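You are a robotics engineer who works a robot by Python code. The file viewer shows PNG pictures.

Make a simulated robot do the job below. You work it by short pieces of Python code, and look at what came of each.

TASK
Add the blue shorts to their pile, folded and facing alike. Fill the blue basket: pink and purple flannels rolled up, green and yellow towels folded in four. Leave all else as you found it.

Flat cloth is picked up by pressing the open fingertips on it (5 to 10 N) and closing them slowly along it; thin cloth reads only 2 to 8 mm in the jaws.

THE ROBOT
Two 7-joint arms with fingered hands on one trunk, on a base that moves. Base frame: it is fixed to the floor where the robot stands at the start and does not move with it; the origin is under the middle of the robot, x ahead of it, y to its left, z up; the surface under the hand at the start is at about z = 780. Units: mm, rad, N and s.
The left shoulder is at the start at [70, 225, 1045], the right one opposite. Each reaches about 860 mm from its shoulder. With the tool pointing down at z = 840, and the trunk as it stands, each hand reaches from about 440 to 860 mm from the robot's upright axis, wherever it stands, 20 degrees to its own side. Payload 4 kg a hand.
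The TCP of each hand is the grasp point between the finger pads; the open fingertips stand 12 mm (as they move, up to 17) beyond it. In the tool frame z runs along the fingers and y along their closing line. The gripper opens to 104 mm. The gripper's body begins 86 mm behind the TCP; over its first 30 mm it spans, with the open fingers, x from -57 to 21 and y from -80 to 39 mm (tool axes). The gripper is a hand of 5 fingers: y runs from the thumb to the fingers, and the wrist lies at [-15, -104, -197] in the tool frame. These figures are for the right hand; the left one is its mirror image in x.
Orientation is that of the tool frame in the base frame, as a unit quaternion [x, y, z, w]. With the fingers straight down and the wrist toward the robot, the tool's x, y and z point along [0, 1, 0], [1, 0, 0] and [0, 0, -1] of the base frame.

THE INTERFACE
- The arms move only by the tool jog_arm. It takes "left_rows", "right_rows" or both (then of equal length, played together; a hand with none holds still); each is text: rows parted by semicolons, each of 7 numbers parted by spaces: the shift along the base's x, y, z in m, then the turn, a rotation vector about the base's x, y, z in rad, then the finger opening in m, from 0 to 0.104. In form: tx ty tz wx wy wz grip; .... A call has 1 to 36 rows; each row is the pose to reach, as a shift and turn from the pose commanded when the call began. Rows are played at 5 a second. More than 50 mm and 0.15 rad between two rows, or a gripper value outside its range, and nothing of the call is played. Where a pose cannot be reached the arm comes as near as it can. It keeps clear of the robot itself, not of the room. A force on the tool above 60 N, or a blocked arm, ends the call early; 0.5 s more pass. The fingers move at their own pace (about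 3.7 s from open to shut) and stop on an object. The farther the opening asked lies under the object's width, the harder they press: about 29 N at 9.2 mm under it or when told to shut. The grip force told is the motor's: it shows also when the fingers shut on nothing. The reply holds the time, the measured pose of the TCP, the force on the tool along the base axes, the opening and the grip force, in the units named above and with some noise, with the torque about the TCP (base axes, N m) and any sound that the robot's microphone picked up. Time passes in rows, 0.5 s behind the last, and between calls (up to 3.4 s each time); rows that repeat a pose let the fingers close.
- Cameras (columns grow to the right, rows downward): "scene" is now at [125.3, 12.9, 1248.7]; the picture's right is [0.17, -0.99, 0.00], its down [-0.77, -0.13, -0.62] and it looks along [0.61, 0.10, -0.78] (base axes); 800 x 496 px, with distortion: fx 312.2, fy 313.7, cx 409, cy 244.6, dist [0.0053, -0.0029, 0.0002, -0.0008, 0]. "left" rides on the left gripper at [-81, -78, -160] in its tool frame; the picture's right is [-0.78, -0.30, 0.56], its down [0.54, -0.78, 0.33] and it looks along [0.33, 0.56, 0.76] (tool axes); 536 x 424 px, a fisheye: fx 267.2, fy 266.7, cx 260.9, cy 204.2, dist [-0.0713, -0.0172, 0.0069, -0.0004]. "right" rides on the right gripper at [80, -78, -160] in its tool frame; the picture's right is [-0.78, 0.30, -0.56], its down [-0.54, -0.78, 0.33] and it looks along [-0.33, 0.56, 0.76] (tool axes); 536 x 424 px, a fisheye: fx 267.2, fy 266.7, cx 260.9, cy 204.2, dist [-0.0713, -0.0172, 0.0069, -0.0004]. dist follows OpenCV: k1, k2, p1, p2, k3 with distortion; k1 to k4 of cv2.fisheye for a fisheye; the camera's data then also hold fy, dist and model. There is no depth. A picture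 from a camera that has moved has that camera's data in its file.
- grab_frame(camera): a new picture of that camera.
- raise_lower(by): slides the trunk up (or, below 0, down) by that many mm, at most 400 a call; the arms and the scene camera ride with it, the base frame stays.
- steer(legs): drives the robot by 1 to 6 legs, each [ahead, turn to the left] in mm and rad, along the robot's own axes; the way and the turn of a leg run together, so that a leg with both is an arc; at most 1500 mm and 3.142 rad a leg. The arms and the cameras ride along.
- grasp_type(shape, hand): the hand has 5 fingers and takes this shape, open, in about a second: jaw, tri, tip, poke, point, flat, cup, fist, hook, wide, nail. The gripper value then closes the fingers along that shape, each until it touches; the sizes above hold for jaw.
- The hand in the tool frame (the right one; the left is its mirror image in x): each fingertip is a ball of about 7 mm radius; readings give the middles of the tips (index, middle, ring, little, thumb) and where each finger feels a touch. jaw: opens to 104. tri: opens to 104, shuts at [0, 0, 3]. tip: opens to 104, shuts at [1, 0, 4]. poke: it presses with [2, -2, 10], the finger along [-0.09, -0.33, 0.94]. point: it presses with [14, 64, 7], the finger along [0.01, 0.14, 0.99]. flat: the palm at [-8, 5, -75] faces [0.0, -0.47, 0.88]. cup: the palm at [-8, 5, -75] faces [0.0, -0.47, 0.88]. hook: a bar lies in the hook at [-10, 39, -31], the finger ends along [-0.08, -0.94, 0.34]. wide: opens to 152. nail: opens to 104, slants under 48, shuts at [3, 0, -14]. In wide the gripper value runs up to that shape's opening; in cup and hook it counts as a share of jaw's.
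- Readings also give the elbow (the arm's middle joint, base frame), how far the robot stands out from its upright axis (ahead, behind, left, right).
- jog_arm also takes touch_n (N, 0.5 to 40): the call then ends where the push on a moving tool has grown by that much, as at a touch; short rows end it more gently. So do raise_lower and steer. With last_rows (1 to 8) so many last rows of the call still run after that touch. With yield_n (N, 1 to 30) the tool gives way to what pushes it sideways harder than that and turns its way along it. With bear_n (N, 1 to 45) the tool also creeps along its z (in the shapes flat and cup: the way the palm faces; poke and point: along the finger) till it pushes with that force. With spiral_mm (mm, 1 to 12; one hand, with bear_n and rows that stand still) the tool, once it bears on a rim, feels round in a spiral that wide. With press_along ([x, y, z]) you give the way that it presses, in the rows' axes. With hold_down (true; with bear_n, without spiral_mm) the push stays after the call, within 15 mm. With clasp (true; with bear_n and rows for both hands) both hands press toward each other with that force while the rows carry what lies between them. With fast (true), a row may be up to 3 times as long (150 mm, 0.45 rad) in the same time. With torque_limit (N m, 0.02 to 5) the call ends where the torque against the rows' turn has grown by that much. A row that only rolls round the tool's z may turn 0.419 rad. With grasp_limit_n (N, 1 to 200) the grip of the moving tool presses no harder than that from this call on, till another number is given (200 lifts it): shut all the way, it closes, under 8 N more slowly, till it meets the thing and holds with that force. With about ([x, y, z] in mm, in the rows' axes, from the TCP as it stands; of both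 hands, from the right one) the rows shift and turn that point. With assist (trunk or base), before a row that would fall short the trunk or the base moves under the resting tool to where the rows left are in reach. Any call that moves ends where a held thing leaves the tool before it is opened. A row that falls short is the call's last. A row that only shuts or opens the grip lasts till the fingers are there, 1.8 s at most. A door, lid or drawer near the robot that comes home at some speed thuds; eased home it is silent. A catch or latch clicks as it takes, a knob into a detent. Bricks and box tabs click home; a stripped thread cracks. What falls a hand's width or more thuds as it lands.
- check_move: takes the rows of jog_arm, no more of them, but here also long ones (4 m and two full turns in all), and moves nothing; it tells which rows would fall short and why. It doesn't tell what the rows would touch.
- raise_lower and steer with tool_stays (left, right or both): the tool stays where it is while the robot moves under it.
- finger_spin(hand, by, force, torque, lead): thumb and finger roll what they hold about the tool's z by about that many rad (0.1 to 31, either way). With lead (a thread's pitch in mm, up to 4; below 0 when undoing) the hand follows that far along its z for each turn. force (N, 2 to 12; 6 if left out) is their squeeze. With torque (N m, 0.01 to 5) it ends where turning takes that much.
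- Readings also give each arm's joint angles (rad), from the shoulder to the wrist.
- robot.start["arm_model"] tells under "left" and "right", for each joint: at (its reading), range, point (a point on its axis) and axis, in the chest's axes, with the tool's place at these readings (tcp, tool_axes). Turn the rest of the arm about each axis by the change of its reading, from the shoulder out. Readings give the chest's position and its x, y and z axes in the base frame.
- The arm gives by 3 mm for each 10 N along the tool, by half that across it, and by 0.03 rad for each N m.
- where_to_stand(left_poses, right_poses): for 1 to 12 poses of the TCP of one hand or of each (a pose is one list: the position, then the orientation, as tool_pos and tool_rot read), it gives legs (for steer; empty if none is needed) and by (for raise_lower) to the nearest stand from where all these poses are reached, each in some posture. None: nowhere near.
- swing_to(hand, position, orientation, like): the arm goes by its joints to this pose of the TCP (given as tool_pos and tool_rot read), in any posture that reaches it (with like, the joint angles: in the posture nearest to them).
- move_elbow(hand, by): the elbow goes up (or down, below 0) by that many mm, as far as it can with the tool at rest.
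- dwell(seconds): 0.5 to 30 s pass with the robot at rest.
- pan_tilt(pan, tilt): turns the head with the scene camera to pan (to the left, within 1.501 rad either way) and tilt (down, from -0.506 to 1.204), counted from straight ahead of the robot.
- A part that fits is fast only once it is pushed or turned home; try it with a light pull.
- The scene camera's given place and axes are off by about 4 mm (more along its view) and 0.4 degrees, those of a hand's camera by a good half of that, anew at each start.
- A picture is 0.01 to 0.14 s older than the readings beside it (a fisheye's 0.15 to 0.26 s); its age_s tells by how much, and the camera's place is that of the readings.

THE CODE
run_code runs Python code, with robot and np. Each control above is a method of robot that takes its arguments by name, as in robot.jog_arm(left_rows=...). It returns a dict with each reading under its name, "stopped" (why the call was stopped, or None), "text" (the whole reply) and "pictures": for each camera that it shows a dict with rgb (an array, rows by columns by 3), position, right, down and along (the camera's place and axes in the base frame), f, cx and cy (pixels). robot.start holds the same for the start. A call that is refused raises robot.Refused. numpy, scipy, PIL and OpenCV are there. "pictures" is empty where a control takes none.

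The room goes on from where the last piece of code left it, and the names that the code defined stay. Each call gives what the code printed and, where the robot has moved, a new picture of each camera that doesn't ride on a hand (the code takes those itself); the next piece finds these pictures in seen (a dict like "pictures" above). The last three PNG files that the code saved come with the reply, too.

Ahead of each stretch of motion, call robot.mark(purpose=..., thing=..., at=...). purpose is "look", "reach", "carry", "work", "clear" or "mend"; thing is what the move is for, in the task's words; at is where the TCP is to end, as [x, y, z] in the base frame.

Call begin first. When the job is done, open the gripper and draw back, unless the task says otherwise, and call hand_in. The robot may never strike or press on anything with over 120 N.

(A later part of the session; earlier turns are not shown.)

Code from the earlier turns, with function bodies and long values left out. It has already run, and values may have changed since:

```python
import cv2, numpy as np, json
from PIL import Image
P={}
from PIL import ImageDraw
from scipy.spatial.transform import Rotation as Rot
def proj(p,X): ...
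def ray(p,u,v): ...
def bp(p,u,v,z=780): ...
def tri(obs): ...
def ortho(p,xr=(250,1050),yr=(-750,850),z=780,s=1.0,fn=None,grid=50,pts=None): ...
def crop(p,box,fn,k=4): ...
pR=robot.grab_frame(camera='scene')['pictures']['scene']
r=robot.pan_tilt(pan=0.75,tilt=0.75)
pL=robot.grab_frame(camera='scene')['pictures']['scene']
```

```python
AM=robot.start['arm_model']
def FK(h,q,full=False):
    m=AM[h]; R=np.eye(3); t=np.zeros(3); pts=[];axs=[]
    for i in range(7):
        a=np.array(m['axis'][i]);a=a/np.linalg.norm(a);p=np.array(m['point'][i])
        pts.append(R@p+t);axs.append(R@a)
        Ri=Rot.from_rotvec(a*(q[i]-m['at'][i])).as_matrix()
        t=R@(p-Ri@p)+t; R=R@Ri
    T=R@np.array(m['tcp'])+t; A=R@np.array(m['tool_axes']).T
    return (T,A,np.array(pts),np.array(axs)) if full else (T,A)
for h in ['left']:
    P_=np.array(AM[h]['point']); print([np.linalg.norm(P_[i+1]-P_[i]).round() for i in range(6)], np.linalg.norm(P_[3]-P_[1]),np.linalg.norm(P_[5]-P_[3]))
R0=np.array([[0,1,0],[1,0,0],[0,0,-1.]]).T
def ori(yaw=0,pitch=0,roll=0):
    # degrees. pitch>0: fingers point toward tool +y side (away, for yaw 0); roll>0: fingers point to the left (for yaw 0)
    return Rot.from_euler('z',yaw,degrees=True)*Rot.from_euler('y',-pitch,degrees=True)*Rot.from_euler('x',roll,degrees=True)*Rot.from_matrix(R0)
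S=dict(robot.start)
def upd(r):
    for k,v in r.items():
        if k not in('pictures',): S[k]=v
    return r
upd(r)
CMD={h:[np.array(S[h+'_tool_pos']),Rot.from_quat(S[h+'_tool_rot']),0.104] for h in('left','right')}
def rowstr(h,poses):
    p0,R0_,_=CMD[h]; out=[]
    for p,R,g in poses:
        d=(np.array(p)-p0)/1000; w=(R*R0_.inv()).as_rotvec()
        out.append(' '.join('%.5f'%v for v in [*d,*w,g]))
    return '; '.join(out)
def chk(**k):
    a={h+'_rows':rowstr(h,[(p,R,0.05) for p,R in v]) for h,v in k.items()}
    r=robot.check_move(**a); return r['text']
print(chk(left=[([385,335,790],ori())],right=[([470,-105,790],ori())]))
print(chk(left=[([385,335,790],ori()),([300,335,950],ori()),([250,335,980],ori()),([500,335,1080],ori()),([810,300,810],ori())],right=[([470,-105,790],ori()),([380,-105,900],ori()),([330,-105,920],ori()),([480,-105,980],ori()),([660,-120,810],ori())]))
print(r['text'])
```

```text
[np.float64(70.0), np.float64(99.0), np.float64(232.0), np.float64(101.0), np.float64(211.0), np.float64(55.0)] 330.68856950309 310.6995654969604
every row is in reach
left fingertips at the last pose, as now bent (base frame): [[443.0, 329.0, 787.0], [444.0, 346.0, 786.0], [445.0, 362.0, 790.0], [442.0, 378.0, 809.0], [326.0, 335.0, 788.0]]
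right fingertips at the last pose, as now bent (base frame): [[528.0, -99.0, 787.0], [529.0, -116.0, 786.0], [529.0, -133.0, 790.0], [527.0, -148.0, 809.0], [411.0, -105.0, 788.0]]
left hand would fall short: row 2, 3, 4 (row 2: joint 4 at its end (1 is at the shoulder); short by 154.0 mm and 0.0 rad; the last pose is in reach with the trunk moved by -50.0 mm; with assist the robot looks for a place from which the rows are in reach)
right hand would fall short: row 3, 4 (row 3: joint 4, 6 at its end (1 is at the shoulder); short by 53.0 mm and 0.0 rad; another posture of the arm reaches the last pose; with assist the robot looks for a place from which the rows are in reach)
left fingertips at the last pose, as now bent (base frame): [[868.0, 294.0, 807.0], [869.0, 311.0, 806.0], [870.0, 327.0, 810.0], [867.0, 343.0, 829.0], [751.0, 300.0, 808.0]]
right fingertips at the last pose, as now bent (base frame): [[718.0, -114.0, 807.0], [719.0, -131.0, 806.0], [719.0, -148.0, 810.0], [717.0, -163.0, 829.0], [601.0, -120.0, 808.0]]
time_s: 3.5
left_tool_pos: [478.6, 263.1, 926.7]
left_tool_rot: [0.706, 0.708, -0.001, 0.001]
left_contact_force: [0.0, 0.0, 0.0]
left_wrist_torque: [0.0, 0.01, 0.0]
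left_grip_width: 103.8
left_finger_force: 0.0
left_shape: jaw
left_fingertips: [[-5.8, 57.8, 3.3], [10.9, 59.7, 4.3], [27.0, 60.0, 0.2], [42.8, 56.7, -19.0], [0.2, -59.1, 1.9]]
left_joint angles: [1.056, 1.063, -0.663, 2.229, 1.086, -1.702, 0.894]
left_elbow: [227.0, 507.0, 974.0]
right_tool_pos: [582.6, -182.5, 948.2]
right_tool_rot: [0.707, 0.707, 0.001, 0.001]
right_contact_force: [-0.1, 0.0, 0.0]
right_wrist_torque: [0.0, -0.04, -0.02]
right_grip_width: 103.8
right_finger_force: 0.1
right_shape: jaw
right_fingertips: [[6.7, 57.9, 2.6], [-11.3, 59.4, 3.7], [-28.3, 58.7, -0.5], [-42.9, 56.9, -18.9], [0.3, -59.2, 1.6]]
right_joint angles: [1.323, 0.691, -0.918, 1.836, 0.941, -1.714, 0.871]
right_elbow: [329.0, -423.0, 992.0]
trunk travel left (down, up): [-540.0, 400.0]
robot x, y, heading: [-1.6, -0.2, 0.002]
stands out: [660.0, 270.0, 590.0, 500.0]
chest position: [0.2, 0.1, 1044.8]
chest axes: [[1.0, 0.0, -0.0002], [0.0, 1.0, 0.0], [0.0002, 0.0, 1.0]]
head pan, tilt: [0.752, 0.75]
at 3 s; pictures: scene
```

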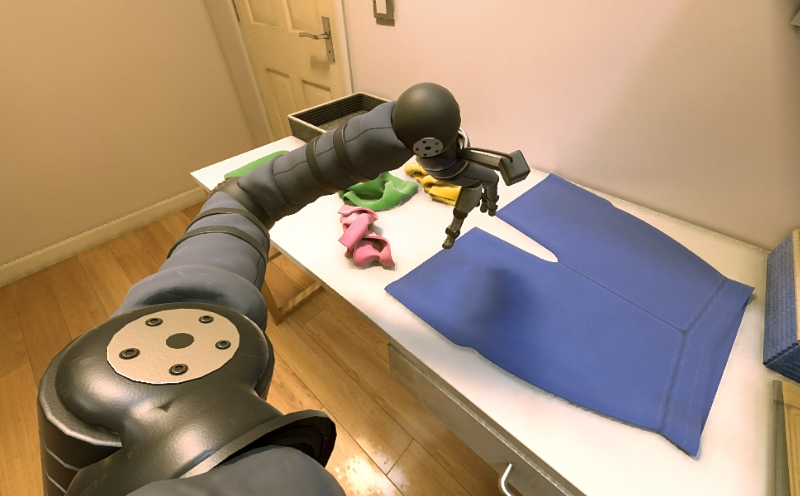

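```python
from scipy.interpolate import PchipInterpolator
from scipy.spatial.transform import RotationSpline, Slerp
HS=('left','right')
def pos(h): return np.array(S[h+'_tool_pos'],float)
def rot(h): return Rot.from_quat(S[h+'_tool_rot'])
def ypr(R):
    e=(R*Rot.from_matrix(R0).inv()).as_euler('ZYX',degrees=True); return np.array([e[0],-e[1],e[2]])
def sync(h=None):
    for k in ([h] if h else HS): CMD[k][0]=pos(k); CMD[k][1]=rot(k)
def show(r=None,full=False):
    if r is not None and r.get('stopped'): print('STOPPED:',r['stopped'])
    if r is not None:
        for l in r['text'].split('\n'):
            k=l.split(':')[0]
            if full or not any(k.endswith(s) for s in('time_s','tool_pos','tool_rot','contact_force','wrist_torque','grip_width','finger_force','shape','fingertips','joint angles','elbow','up)','heading','stands out','chest position','chest axes','tilt')): print('  >',l)
    for h in HS: print(h,pos(h),'ypr',ypr(rot(h)).round(0),'w',S[h+'_grip_width'],'gf',S[h+'_finger_force'],'F',S[h+'_contact_force'],'q',np.round(S[h+'_joint angles'],2))
    print('t',S['time_s'],'base',S['robot x, y, heading'],'chest z',S['chest position'][2])
def plan(v=35,wv=0.12,**k):
    """k: hand -> list of waypoints (x,y,z,yaw,pitch,roll,grip[mm]); equal counts. Smooth path, rows of at most v mm."""
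    W={}
    for h,L in k.items():
        W[h]=np.array([[*CMD[h][0],*ypr(CMD[h][1]),CMD[h][2]*1000]]+[list(w) for w in L],float)
        for i in range(1,len(W[h])):
            for j in range(7):
                if np.isnan(W[h][i,j]): W[h][i,j]=W[h][i-1,j]
        if abs(W[h][0,3]-W[h][1,3])>200: W[h][0,3]+=360*np.sign(W[h][1,3]-W[h][0,3])
    n=len(next(iter(W.values())))
    vs=np.broadcast_to(v,(n-1,))
    T=[0]
    for i in range(n-1):
        d=0.3
        for h in W:
            a,b=W[h][i],W[h][i+1]
            d=max(d,np.linalg.norm(b[:3]-a[:3])/vs[i],(ori(*b[3:6])*ori(*a[3:6]).inv()).magnitude()/wv)
        T.append(T[-1]+d)
    T=np.array(T); N=max(1,int(np.ceil(T[-1])))
    while True:
        t=np.linspace(0,T[-1],N+1); out={};ok=True
        for h in W:
            Q=PchipInterpolator(T,W[h],axis=0)(t)
            Rs=[ori(*q[3:6]) for q in Q]
            if np.linalg.norm(np.diff(Q[:,:3],axis=0),axis=1).max()>48.5 or max((Rs[i+1]*Rs[i].inv()).magnitude() for i in range(N))>0.145: ok=False
            out[h]=[(Q[i,:3],Rs[i],float(np.clip(Q[i,6],0,GMAX[h]))/1000) for i in range(1,N+1)]
        if ok: return out
        N+=1
GMAX={'left':104,'right':104}
def check(pl):
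    N=len(next(iter(pl.values()))); idx=list(range(N)) if N<=36 else sorted(set(np.linspace(0,N-1,36).round().astype(int)))
    r=robot.check_move(**{h+'_rows':rowstr(h,[v[i] for i in idx]) for h,v in pl.items()})
    return '\n'.join(l for l in r['text'].split('\n') if 'fingertips at' not in l)
def play(pl,quiet=False,**kw):
    N=len(next(iter(pl.values()))); nc=int(np.ceil(N/36)); cuts=np.linspace(0,N,nc+1).round().astype(int)
    for a,b in zip(cuts[:-1],cuts[1:]):
        r=upd(robot.jog_arm(**{h+'_rows':rowstr(h,v[a:b]) for h,v in pl.items()},**kw))
        for h,v in pl.items():
            CMD[h]=[np.array(v[b-1][0]),v[b-1][1],v[b-1][2]]
            if r['stopped'] or 'bear_n' in kw or 'assist' in kw or np.linalg.norm(pos(h)-CMD[h][0])>6 or (rot(h)*CMD[h][1].inv()).magnitude()>0.06: sync(h)
        if r['stopped']: break
    if not quiet: show(r)
    return r
def go(v=35,wv=0.12,force=False,kw={},quiet=False,**k):
    pl=plan(v,wv,**k)
    c=check(pl)
    if 'every row is in reach' not in c:
        print('CHECK:',c)
        if not force: raise RuntimeError('not reachable')
    return play(pl,quiet=quiet,**kw)
N_=np.nan
def chest():
    return np.array(S['chest position']),np.array(S['chest axes']).T
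def ik(h,p,R,q0,ch=None,it=60):
    c,A=ch or chest(); pt=A.T@(np.array(p)-c); Rt=A.T@R.as_matrix()
    rg=np.array(AM[h]['range']); q=np.array(q0,float)
    for _ in range(it):
        T,B,pts,axs=FK(h,q,True)
        e=np.r_[(pt-T)/300,Rot.from_matrix(Rt@B.T).as_rotvec()]
        if np.linalg.norm(e)<2e-3: break
        J=np.vstack([np.cross(axs,T-pts).T/300,axs.T])
        free=np.ones(7)
        for _2 in range(2):
            Jf=J*free; dq=Jf.T@np.linalg.solve(Jf@Jf.T+0.003*np.eye(6),e)
            free=free*~(((q>=rg[:,1]-1e-6)&(dq>0))|((q<=rg[:,0]+1e-6)&(dq<0)))
        q=np.clip(q+dq*min(1,0.4/(np.abs(dq).max()+1e-9)),rg[:,0],rg[:,1])
    return q,np.linalg.norm(e)
for yl in (0,-20,-35):
  for xx,zz in ((330,930),(290,900),(260,880)):
    pl=plan(left=[(385,338,800,0,0,0,0),(xx,338,zz,yl,0,0,0)],right=[(470,-102,800,0,0,0,0),(xx+65,-102,zz-40,-yl,0,0,0)])
    print(yl,xx,zz,check(pl))
for xx,pt in ((780,0),(800,0),(820,10),(840,15)):
    print(xx,pt,check(plan(left=[(500,338,1050,0,0,0,0),(xx,310,810,0,pt,0,0)])))
```

```text
0 330 930 left hand would fall short: row 9, 10, 11, 12 (row 9: joint 4 at its end (1 is at the shoulder); short by 12.0 mm and 0.0 rad; the last pose is in reach with the trunk moved by -50.0 mm; with assist the robot looks for a place from which the rows are in reach)
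0 290 900 left hand would fall short: row 8, 9, 10, 11 (row 8: joint 4 at its end (1 is at the shoulder); short by 13.0 mm and 0.0 rad; the last pose is in reach with the trunk moved by -150.0 mm; with assist the robot looks for a place from which the rows are in reach)
right hand would fall short: row 11 (row 11: joint 4 at its end (1 is at the shoulder); short by 39.0 mm and 0.0 rad; the last pose is in reach with the trunk moved by -100.0 mm; with assist the robot looks for a place from which the rows are in reach)
0 260 880 left hand would fall short: row 8, 9, 10, 11 (row 8: joint 4 at its end (1 is at the shoulder); short by 23.0 mm and 0.0 rad; the last pose is in reach with the trunk moved by -150.0 mm; with assist the robot looks for a place from which the rows are in reach)
right hand would fall short: row 10, 11 (row 10: joint 4 at its end (1 is at the shoulder); short by 23.0 mm and 0.0 rad; the last pose is in reach with the trunk moved by 150.0 mm; with assist the robot looks for a place from which the rows are in reach)
-20 330 930 left hand would fall short: row 10, 11 (row 10: joint 4 at its end (1 is at the shoulder); short by 31.0 mm and 0.07 rad; another posture of the arm reaches the last pose; with assist the robot looks for a place from which the rows are in reach)
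-20 290 900 left hand would fall short: row 8, 9, 10, 11 (row 8: joint 4 at its end (1 is at the shoulder); short by 11.0 mm and 0.017 rad; the last pose is in reach with the trunk moved by -100.0 mm; with assist the robot looks for a place from which the rows are in reach)
right hand would fall short: row 10, 11 (row 10: joint 4 at its end (1 is at the shoulder); short by 6.0 mm and 0.017 rad; the last pose is in reach with the trunk moved by -150.0 mm; with assist the robot looks for a place from which the rows are in reach)
-20 260 880 left hand would fall short: row 8, 9, 10, 11 (row 8: joint 4 at its end (1 is at the shoulder); short by 21.0 mm and 0.035 rad; the last pose is in reach with the trunk moved by -150.0 mm; with assist the robot looks for a place from which the rows are in reach)
right hand would fall short: row 10, 11 (row 10: joint 4 at its end (1 is at the shoulder); short by 27.0 mm and 0.07 rad; the last pose is in reach with the trunk moved by 150.0 mm; with assist the robot looks for a place from which the rows are in reach)
-35 330 930 every row is in reach
-35 290 900 left hand would fall short: row 10, 11, 12, 13, 14 (row 10: joint 4 at its end (1 is at the shoulder); short by 18.0 mm and 0.07 rad; another posture of the arm reaches the last pose; with assist the robot looks for a place from which the rows are in reach)
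right hand would fall short: row 13, 14 (row 13: joint 4 at its end (1 is at the shoulder); short by 17.0 mm and 0.087 rad; the last pose is in reach with the trunk moved by -100.0 mm; with assist the robot looks for a place from which the rows are in reach)
-35 260 880 left hand would fall short: row 9, 10, 11, 12, 13, 14 (row 9: joint 4 at its end (1 is at the shoulder); short by 6.0 mm and 0.017 rad; the last pose is in reach with the trunk moved by -100.0 mm; with assist the robot looks for a place from which the rows are in reach)
right hand would fall short: row 12, 13, 14 (row 12: joint 4 at its end (1 is at the shoulder); short by 13.0 mm and 0.052 rad; the last pose is in reach with the trunk moved by 150.0 mm; with assist the robot looks for a place from which the rows are in reach)
780 0 every row is in reach
800 0 every row is in reach
820 10 every row is in reach
840 15 every row is in reach
at 3 s; pictures: scene
```

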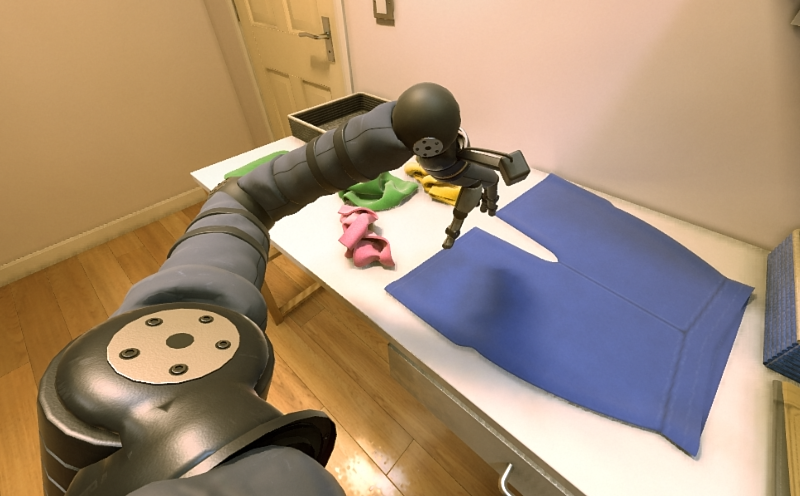

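```python
def grab(c): return robot.grab_frame(camera=c)['pictures'][c]
def hands(fn='h.png',k=1.5):
    a=grab('left');b=grab('right')
    im=Image.fromarray(np.hstack([a['rgb'],b['rgb']])); im.resize((int(im.width*k),int(im.height*k)),Image.LANCZOS).save(fn); return a,b
def tips(h): return (pos(h)+rot(h).apply(np.array(S[h+'_fingertips']))).round(0)
robot.mark(purpose="reach",thing="blue shorts",at=[396,336,812])
upd(robot.pan_tilt(pan=0.1,tilt=0.95))
go(v=25,left=[(410,330,860,0,0,0,70),(396,336,818,0,0,0,46)],right=[(495,-105,870,0,0,0,70),(480,-98,818,0,0,0,46)])
a,b=hands()
print(tips('left'),tips('right'))
ortho(a,xr=(300,550),yr=(200,450),s=3,z=783,fn='o1.png',pts=tips('left'));
ortho(b,xr=(380,630),yr=(-230,20),s=3,z=783,fn='o2.png',pts=tips('right'));
```

```text
> left joints allow a turn about the tool's z of: [3.84, -0.873]
  > right joints allow a turn about the tool's z of: [1.571, -4.189]
left [395.4 335.9 817.6] ypr [ 0. -0. -0.] w 49.9 gf 4.0 F [0.0, 0.0, -0.8] q [ 0.59  1.71 -0.77  2.45  0.96 -0.96  1.02]
right [480.3 -98.1 817.4] ypr [0. 0. 0.] w 48.4 gf 0.1 F [0.2, 0.3, -0.3] q [ 1.07  0.62 -1.13  2.2   0.66 -1.76  1.27]
t 7.0 base [-1.6, -0.2, 0.002] chest z 1043.9
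[[426. 330. 814.]
 [428. 347. 814.]
 [428. 363. 818.]
 [431. 379. 829.]
 [363. 336. 815.]] [[ 511.  -92.  813.]
 [ 510. -109.  814.]
 [ 513. -125.  818.]
 [ 514. -142.  830.]
 [ 447.  -98.  815.]]
at 7 s; pictures: scene, h.png, o1.png, o2.png
```

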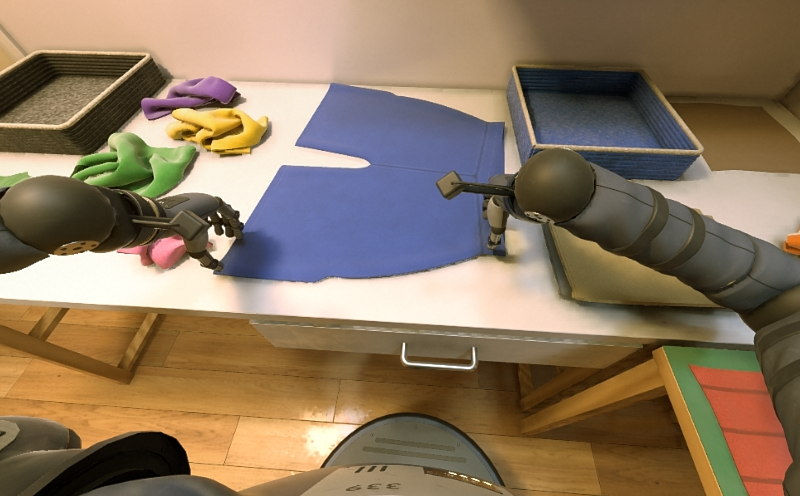

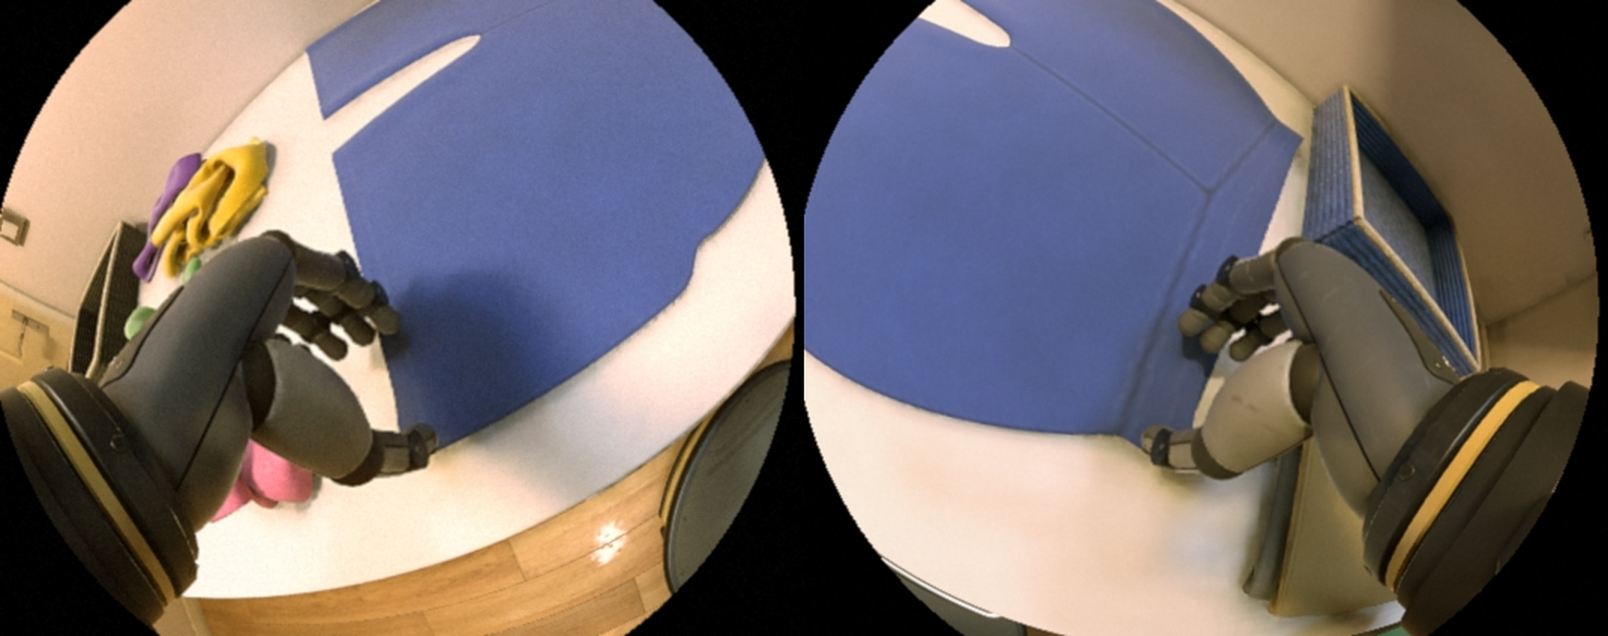

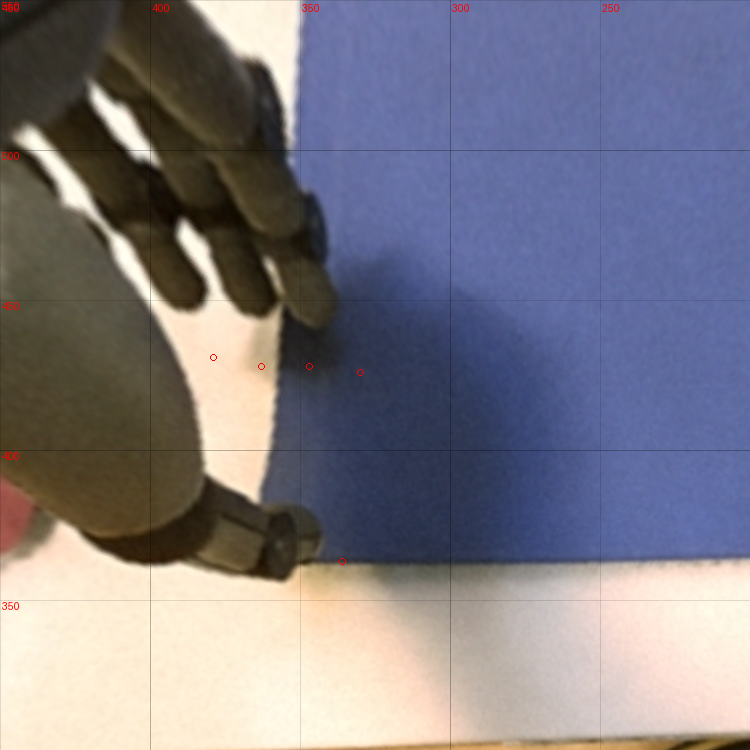

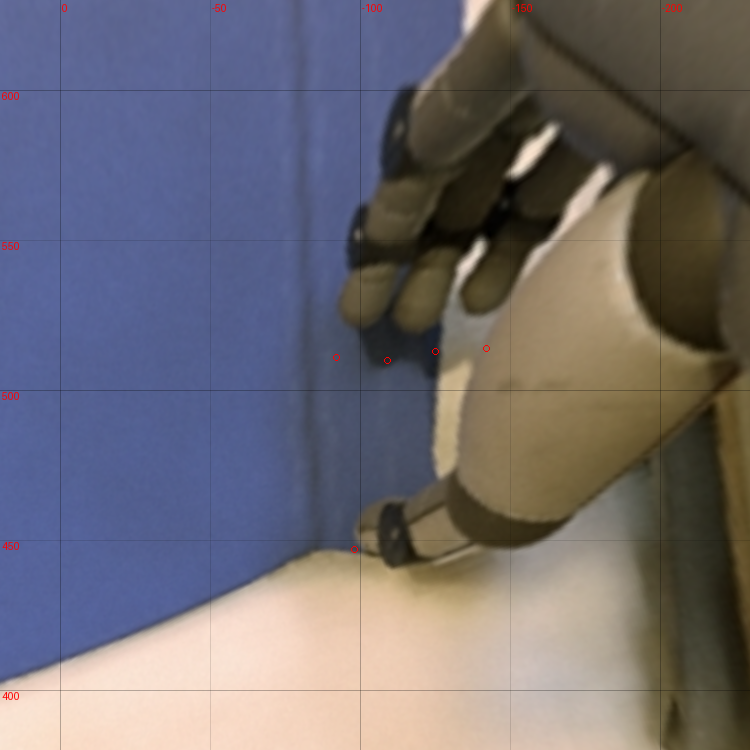

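```python
pS1=seen['scene']
def rows_rel(h,L):
    # L: list of (dx,dy,dz,grip mm) relative to the commanded pose
    return [(CMD[h][0]+np.array(l[:3],float),CMD[h][1],l[3]/1000) for l in L]
r=play({h:rows_rel(h,[(2,-1 if h=='left' else 1,-6,46),(3,-2 if h=='left' else 1,-10,46)]+[(3,-2 if h=='left' else 1,-10,46)]*5) for h in HS},bear_n=7)
print(r['text'])
```

```text
> left_mean force: [-0.04, 1.96, 2.78]
  > right_mean force: [0.03, 0.79, 2.97]
  > left joints allow a turn about the tool's z of: [4.014, -1.047]
  > right joints allow a turn about the tool's z of: [1.571, -4.189]
left [398.8 334.  793.7] ypr [ 0.  1. -0.] w 45.3 gf 0.1 F [0.5, 1.8, 6.8] q [ 0.55  1.66 -0.82  2.43  0.83 -0.94  1.08]
right [483.2 -96.8 794.2] ypr [-0.  0.  0.] w 45.3 gf 0.0 F [-0.1, 0.9, 6.6] q [ 1.03  0.63 -1.16  2.18  0.59 -1.71  1.27]
t 8.9 base [-1.6, -0.2, 0.002] chest z 1044.0
time_s: 8.9
left_tool_pos: [398.8, 334.0, 793.7]
left_tool_rot: [0.706, 0.708, 0.004, 0.004]
left_contact_force: [0.5, 1.8, 6.8]
left_mean force: [-0.04, 1.96, 2.78]
left_wrist_torque: [-0.34, -0.11, -0.01]
left_grip_width: 45.3
left_finger_force: 0.1
left_shape: jaw
left_fingertips: [[-6.0, 29.1, 4.0], [10.8, 29.7, 3.5], [26.8, 30.5, -0.4], [43.5, 32.8, -12.3], [0.6, -30.4, 3.5]]
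left_joint angles: [0.546, 1.663, -0.817, 2.429, 0.833, -0.941, 1.075]
left_elbow: [73.0, 555.0, 1065.0]
right_tool_pos: [483.2, -96.8, 794.2]
right_tool_rot: [0.707, 0.707, 0.004, 0.002]
right_contact_force: [-0.1, 0.9, 6.6]
right_mean force: [0.03, 0.79, 2.97]
right_wrist_torque: [-0.01, -0.08, 0.1]
right_grip_width: 45.3
right_finger_force: 0.0
right_shape: jaw
right_fingertips: [[6.8, 30.4, 4.0], [-11.0, 29.8, 3.8], [-26.6, 31.2, 0.4], [-43.4, 33.3, -12.4], [0.1, -30.9, 3.8]]
right_joint angles: [1.026, 0.628, -1.164, 2.178, 0.59, -1.707, 1.269]
right_elbow: [312.0, -404.0, 907.0]
left joints allow a turn about the tool's z of: [4.014, -1.047]
right joints allow a turn about the tool's z of: [1.571, -4.189]
trunk travel left (down, up): [-540.0, 400.0]
robot x, y, heading: [-1.6, -0.2, 0.002]
stands out: [550.0, 270.0, 620.0, 480.0]
chest position: [-1.0, -0.1, 1044.0]
chest axes: [[1.0, 0.0, 0.0011], [0.0, 1.0, 0.0001], [-0.0011, -0.0001, 1.0]]
head pan, tilt: [0.099, 0.949]
at 9 s; pictures: scene
```

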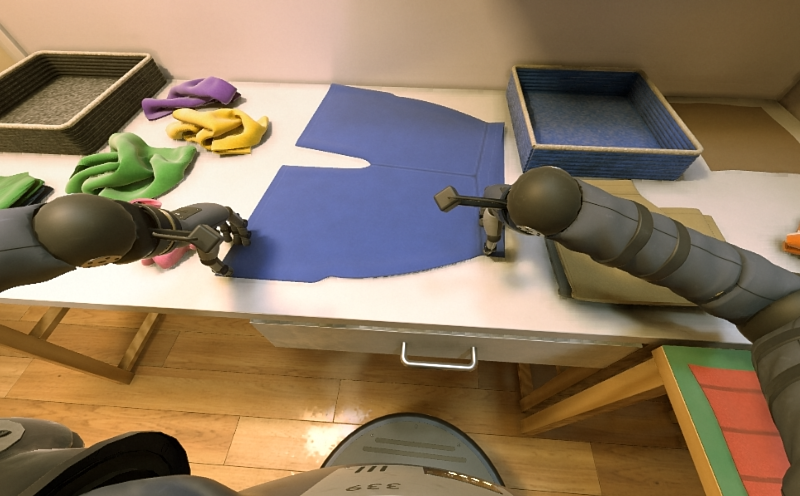

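```python
gs=[40,34,28,22,16,10,4,0,0,0,0]
r=play({h:rows_rel(h,[(0,0,0,g) for g in gs]) for h in HS},bear_n=7)
print(S['left_fingertips'],S['right_fingertips'])
a,b=hands()
```

```text
> left_mean force: [0.5, 0.39, 6.79]
  > right_mean force: [0.99, 1.17, 6.72]
  > left joints allow a turn about the tool's z of: [4.014, -1.047]
  > right joints allow a turn about the tool's z of: [1.571, -4.189]
left [398.9 332.2 793.3] ypr [-0.  0. -0.] w 8.4 gf 29.4 F [1.9, -0.4, 6.9] q [ 0.55  1.66 -0.82  2.43  0.84 -0.94  1.07]
right [483.  -98.3 793.5] ypr [-0.  1.  0.] w 9.9 gf 28.9 F [1.2, -1.1, 8.9] q [ 1.02  0.63 -1.16  2.18  0.59 -1.7   1.27]
t 13.0 base [-1.6, -0.2, 0.002] chest z 1043.9
[[-0.3, 14.4, 3.9], [10.4, 11.0, 3.6], [26.9, 8.1, -0.7], [43.0, 10.3, -12.1], [-0.5, -0.3, -1.2]] [[9.5, 14.0, 3.0], [-10.8, 13.2, 2.5], [-26.3, 8.3, 0.9], [-43.2, 9.1, -12.0], [4.1, -1.8, -0.6]]
at 13 s; pictures: scene, h.png
```

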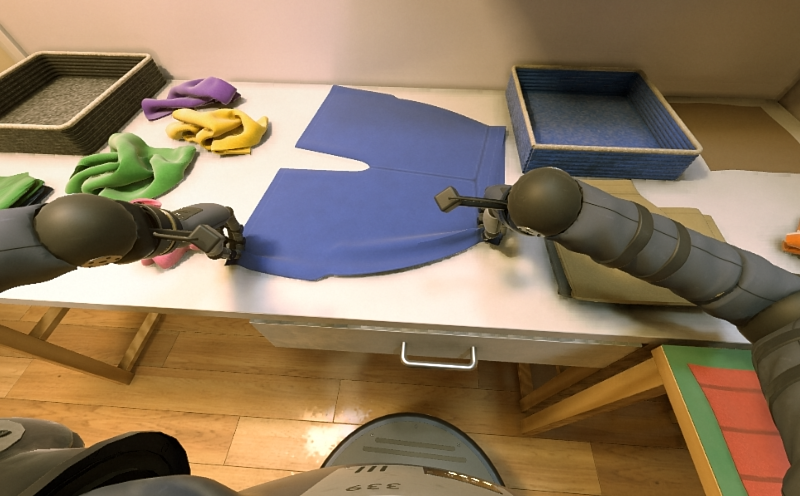

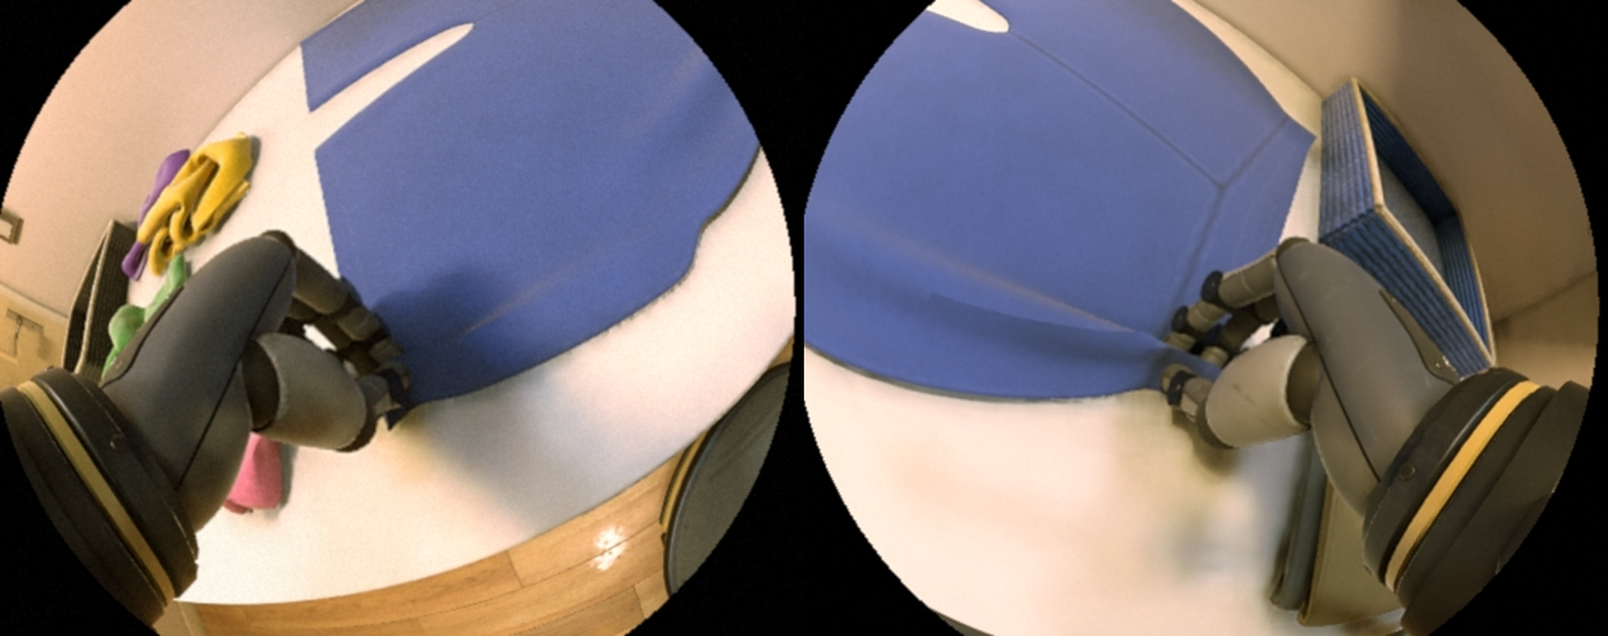

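```python
robot.mark(purpose="work",thing="blue shorts",at=[325,348,915])
go(v=18,wv=0.08,left=[(395,334,835,-8,0,0,0),(328,350,915,-38,0,0,0)],right=[(480,-96,825,2,0,0,0),(392,-80,868,20,0,0,0)])
p=grab('scene'); ortho(p,xr=(250,1050),yr=(-300,500),s=1.3,z=783,fn='o1.png'); a,b=hands()
```

```text
> left joints allow a turn about the tool's z of: [1.745, -0.349]
  > right joints allow a turn about the tool's z of: [1.571, -4.189]
left [327.6 351.5 911.9] ypr [-38.  -0.   0.] w 2.8 gf 28.9 F [-0.6, 1.9, -0.2] q [ 0.92  2.08 -0.86  2.36  2.1  -0.83 -0.39]
right [391.1 -79.5 863.2] ypr [20. -1. -0.] w 8.1 gf 29.1 F [0.3, 1.7, 0.2] q [ 1.12  0.65 -1.04  2.47  0.89 -1.79  1.15]
t 15.3 base [-1.6, -0.2, 0.002] chest z 1045.0
at 16 s; pictures: scene, o1.png, h.png
```

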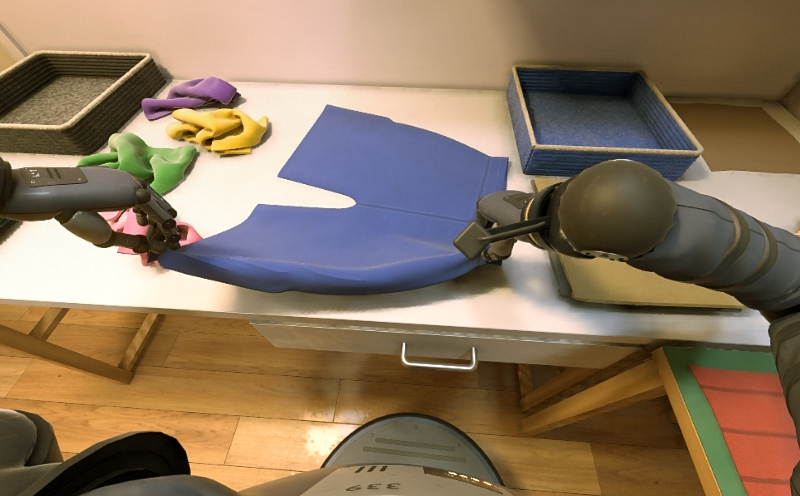

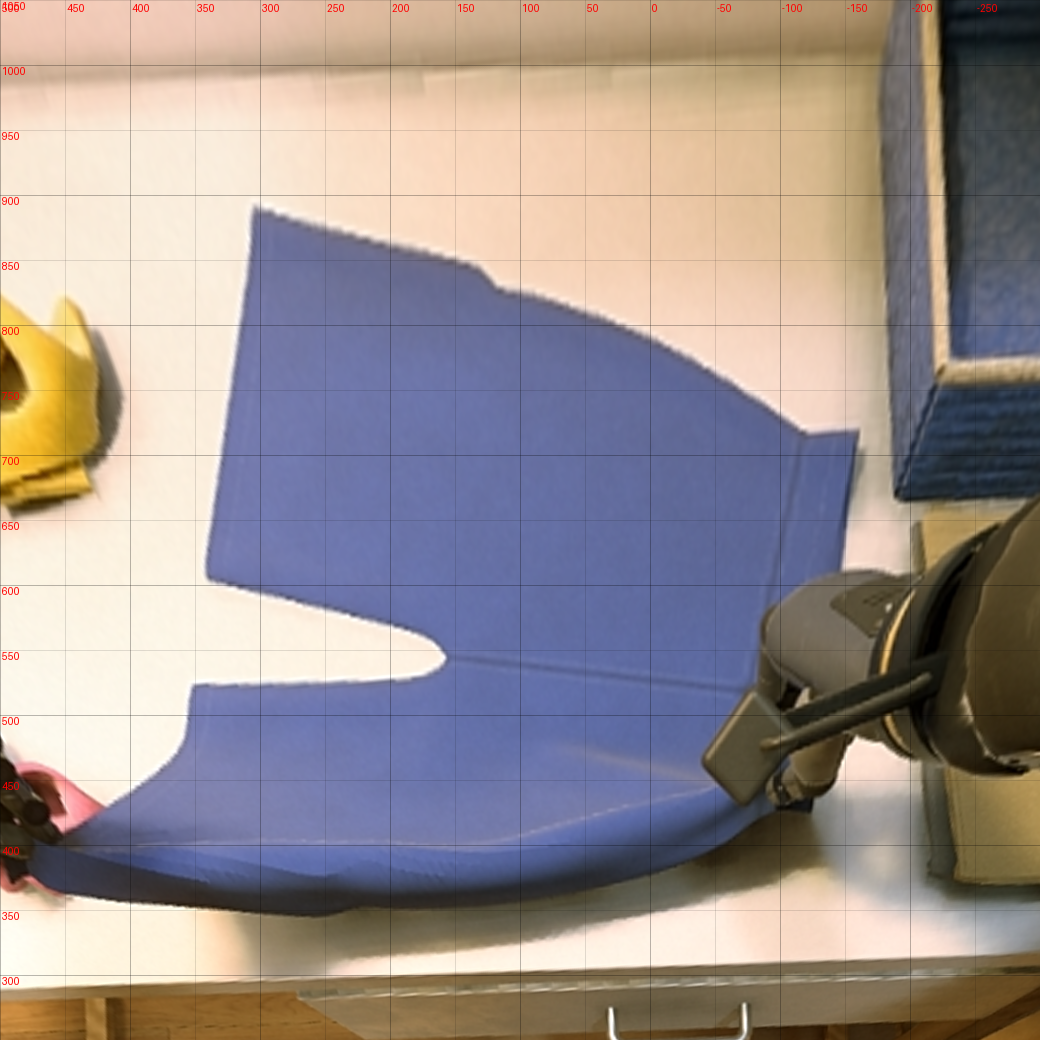

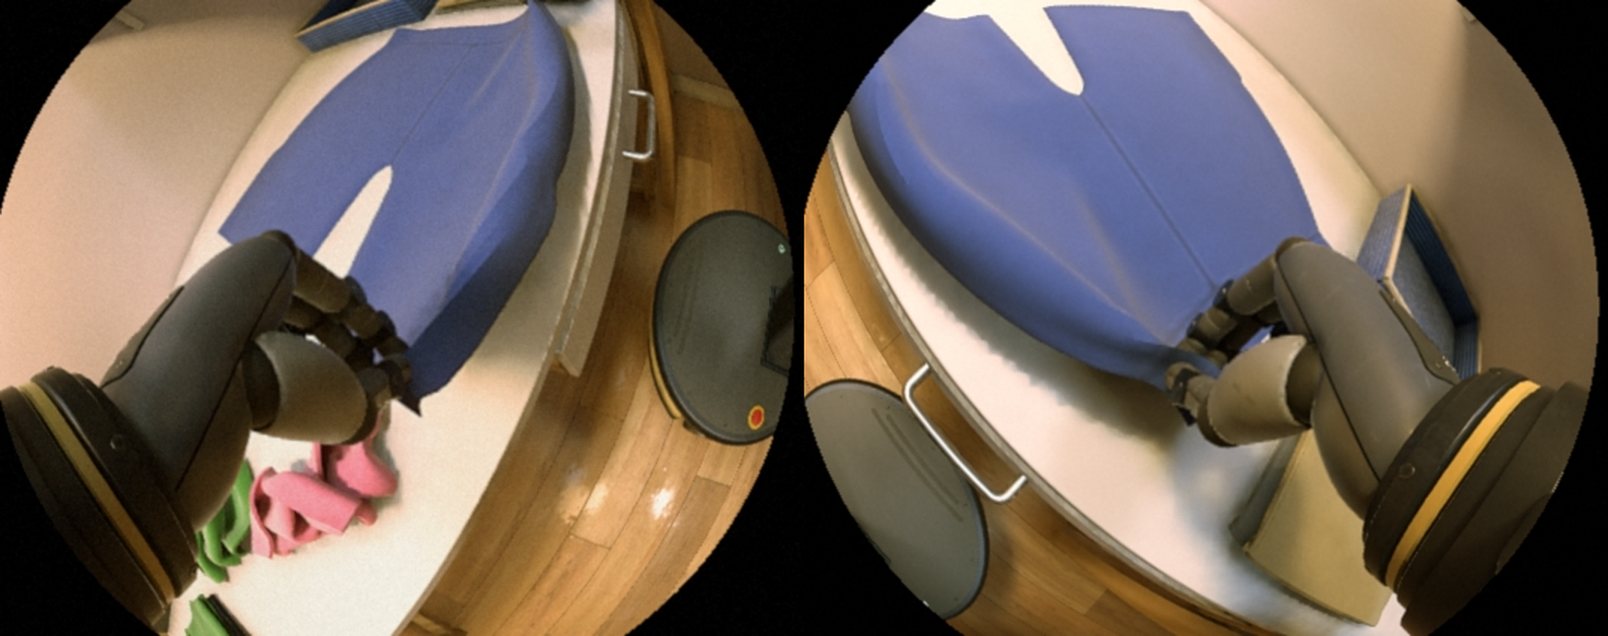

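```python
def hz(fn='h.png',box=(170,130,370,330),k=4):
    a=grab('left');b=grab('right')
    bx=(536-box[2]-14,box[1],536-box[0]-14,box[3])
    A=Image.fromarray(a['rgb']).crop(box);B=Image.fromarray(b['rgb']).crop(bx)
    im=Image.fromarray(np.hstack([np.array(A),np.array(B)])); im=im.resize((im.width*k,im.height*k),Image.LANCZOS)
    im=Image.fromarray((255*(np.array(im)/255.)**0.7).astype(np.uint8)); im.save(fn); return a,b
hz(); crop(p,(100,170,300,300),'c1.png',5)
print(S['left_fingertips'],S['right_fingertips'])
print(bp(b,(1048-804)/1.5,8/1.5,783), bp(b,(1078-804)/1.5,93/1.5,783), bp(b,(1190-804)/1.5,11/1.5,783))
print(bp(a,221/1.5,232/1.5,783),bp(a,388/1.5,166/1.5,783),bp(a,398/1.5,29/1.5,783))
```

```text
[[-2.4, 14.7, 5.4], [11.3, 4.4, 0.8], [26.1, 5.3, 0.0], [42.6, 7.7, -11.9], [-3.5, 3.6, -1.2]] [[2.8, 15.2, 3.9], [-10.5, 9.7, 2.1], [-27.7, 7.9, 0.4], [-42.2, 8.5, -11.9], [1.5, 0.0, -1.0]]
[604.27162607 327.03789066 783.        ] [539.92278852 155.27649732 783.        ] [886.32407822 300.635845   783.        ]
[890.95421992 297.99832866 783.        ] [555.24298508 154.24792739 783.        ] [ 732.73076557 -179.47971988  783.        ]
at 16 s; pictures: h.png, c1.png
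```

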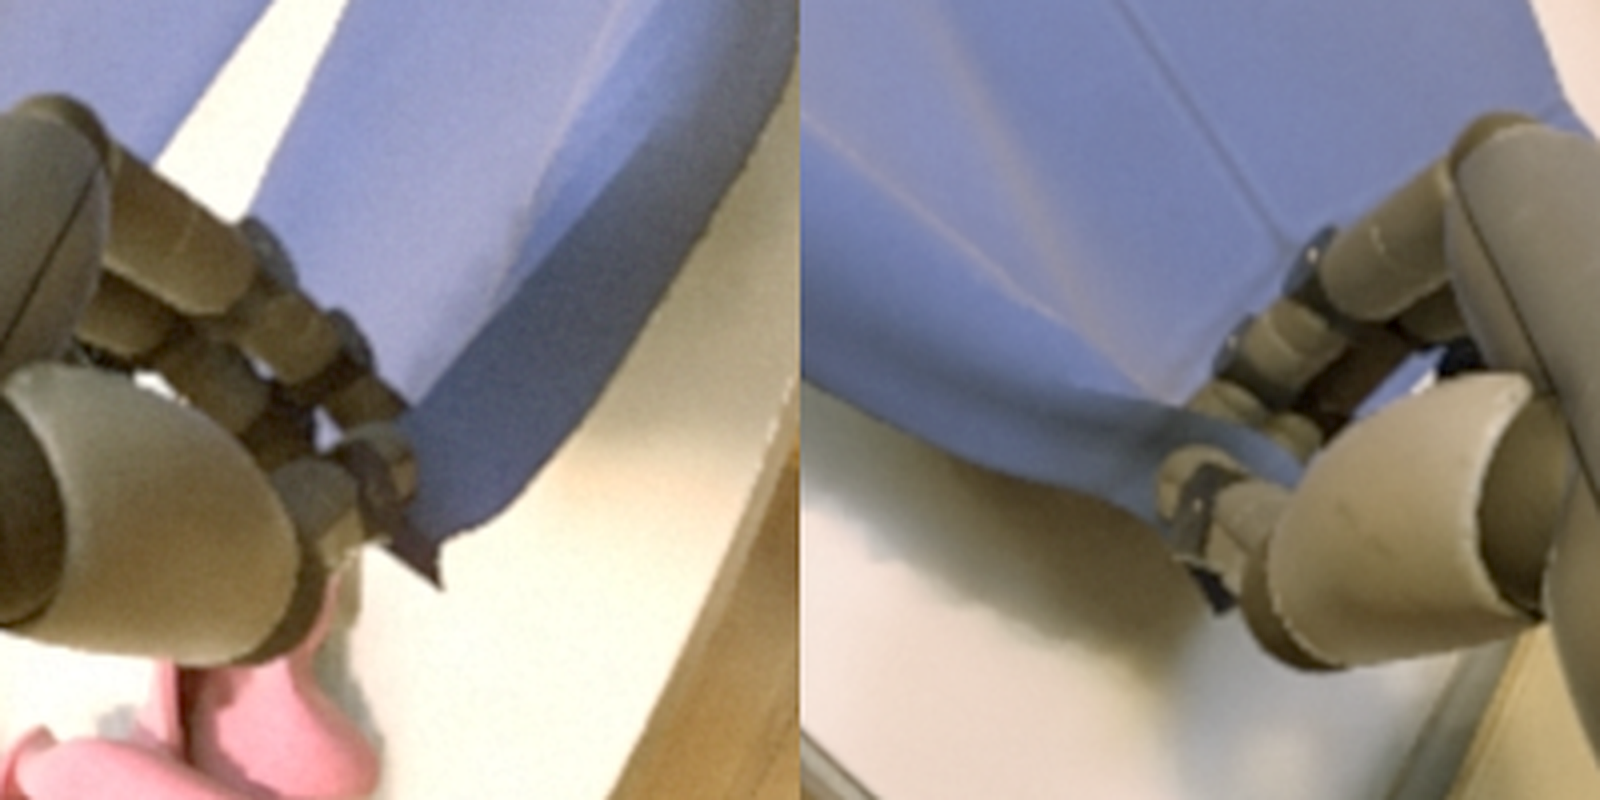

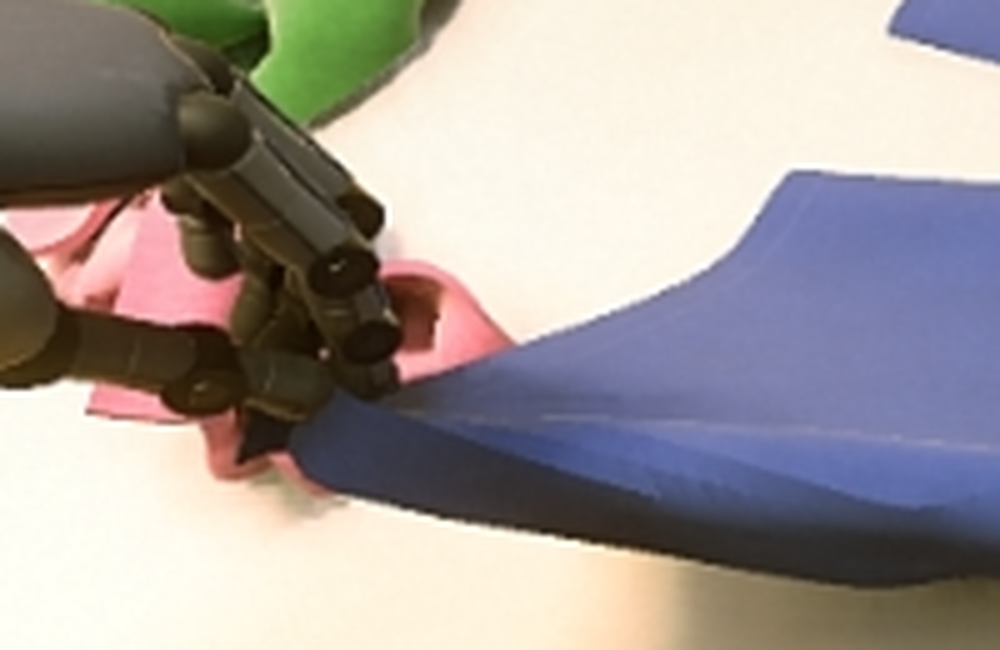

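```python
robot.mark(purpose="work",thing="blue shorts",at=[812,286,818])
go(v=[26,26,24,18],wv=0.08,
 left=[(420,338,990,-30,0,0,0),(580,314,1032,-18,3,0,0),(715,298,955,-12,6,0,0),(812,286,820,-10,8,0,0)],
 right=[(436,-88,903,15,0,0,0),(522,-104,924,10,3,-4,0),(598,-114,887,6,6,-10,0),(640,-118,820,4,8,-14,0)])
p=grab('scene'); ortho(p,xr=(350,1000),yr=(-250,450),s=1.6,z=785,fn='o1.png'); a,b=hands()
```

```text
> left joints allow a turn about the tool's z of: [0.175, -1.047]
  > right joints allow a turn about the tool's z of: [2.094, -2.443]
left [812.  287.2 815.9] ypr [-10.   7.   0.] w 2.8 gf 29.1 F [-0.4, -0.4, 0.0] q [ 1.29  0.34 -0.71  0.56  0.89 -0.93 -0.17]
right [ 639.9 -116.6  815.2] ypr [  4.   7. -14.] w 8.1 gf 28.6 F [-0.2, 0.7, 0.3] q [ 1.23  0.48 -1.25  1.66  0.5  -1.51  0.93]
t 21.9 base [-1.6, -0.2, 0.002] chest z 1044.7
at 22 s; pictures: scene, o1.png, h.png
```

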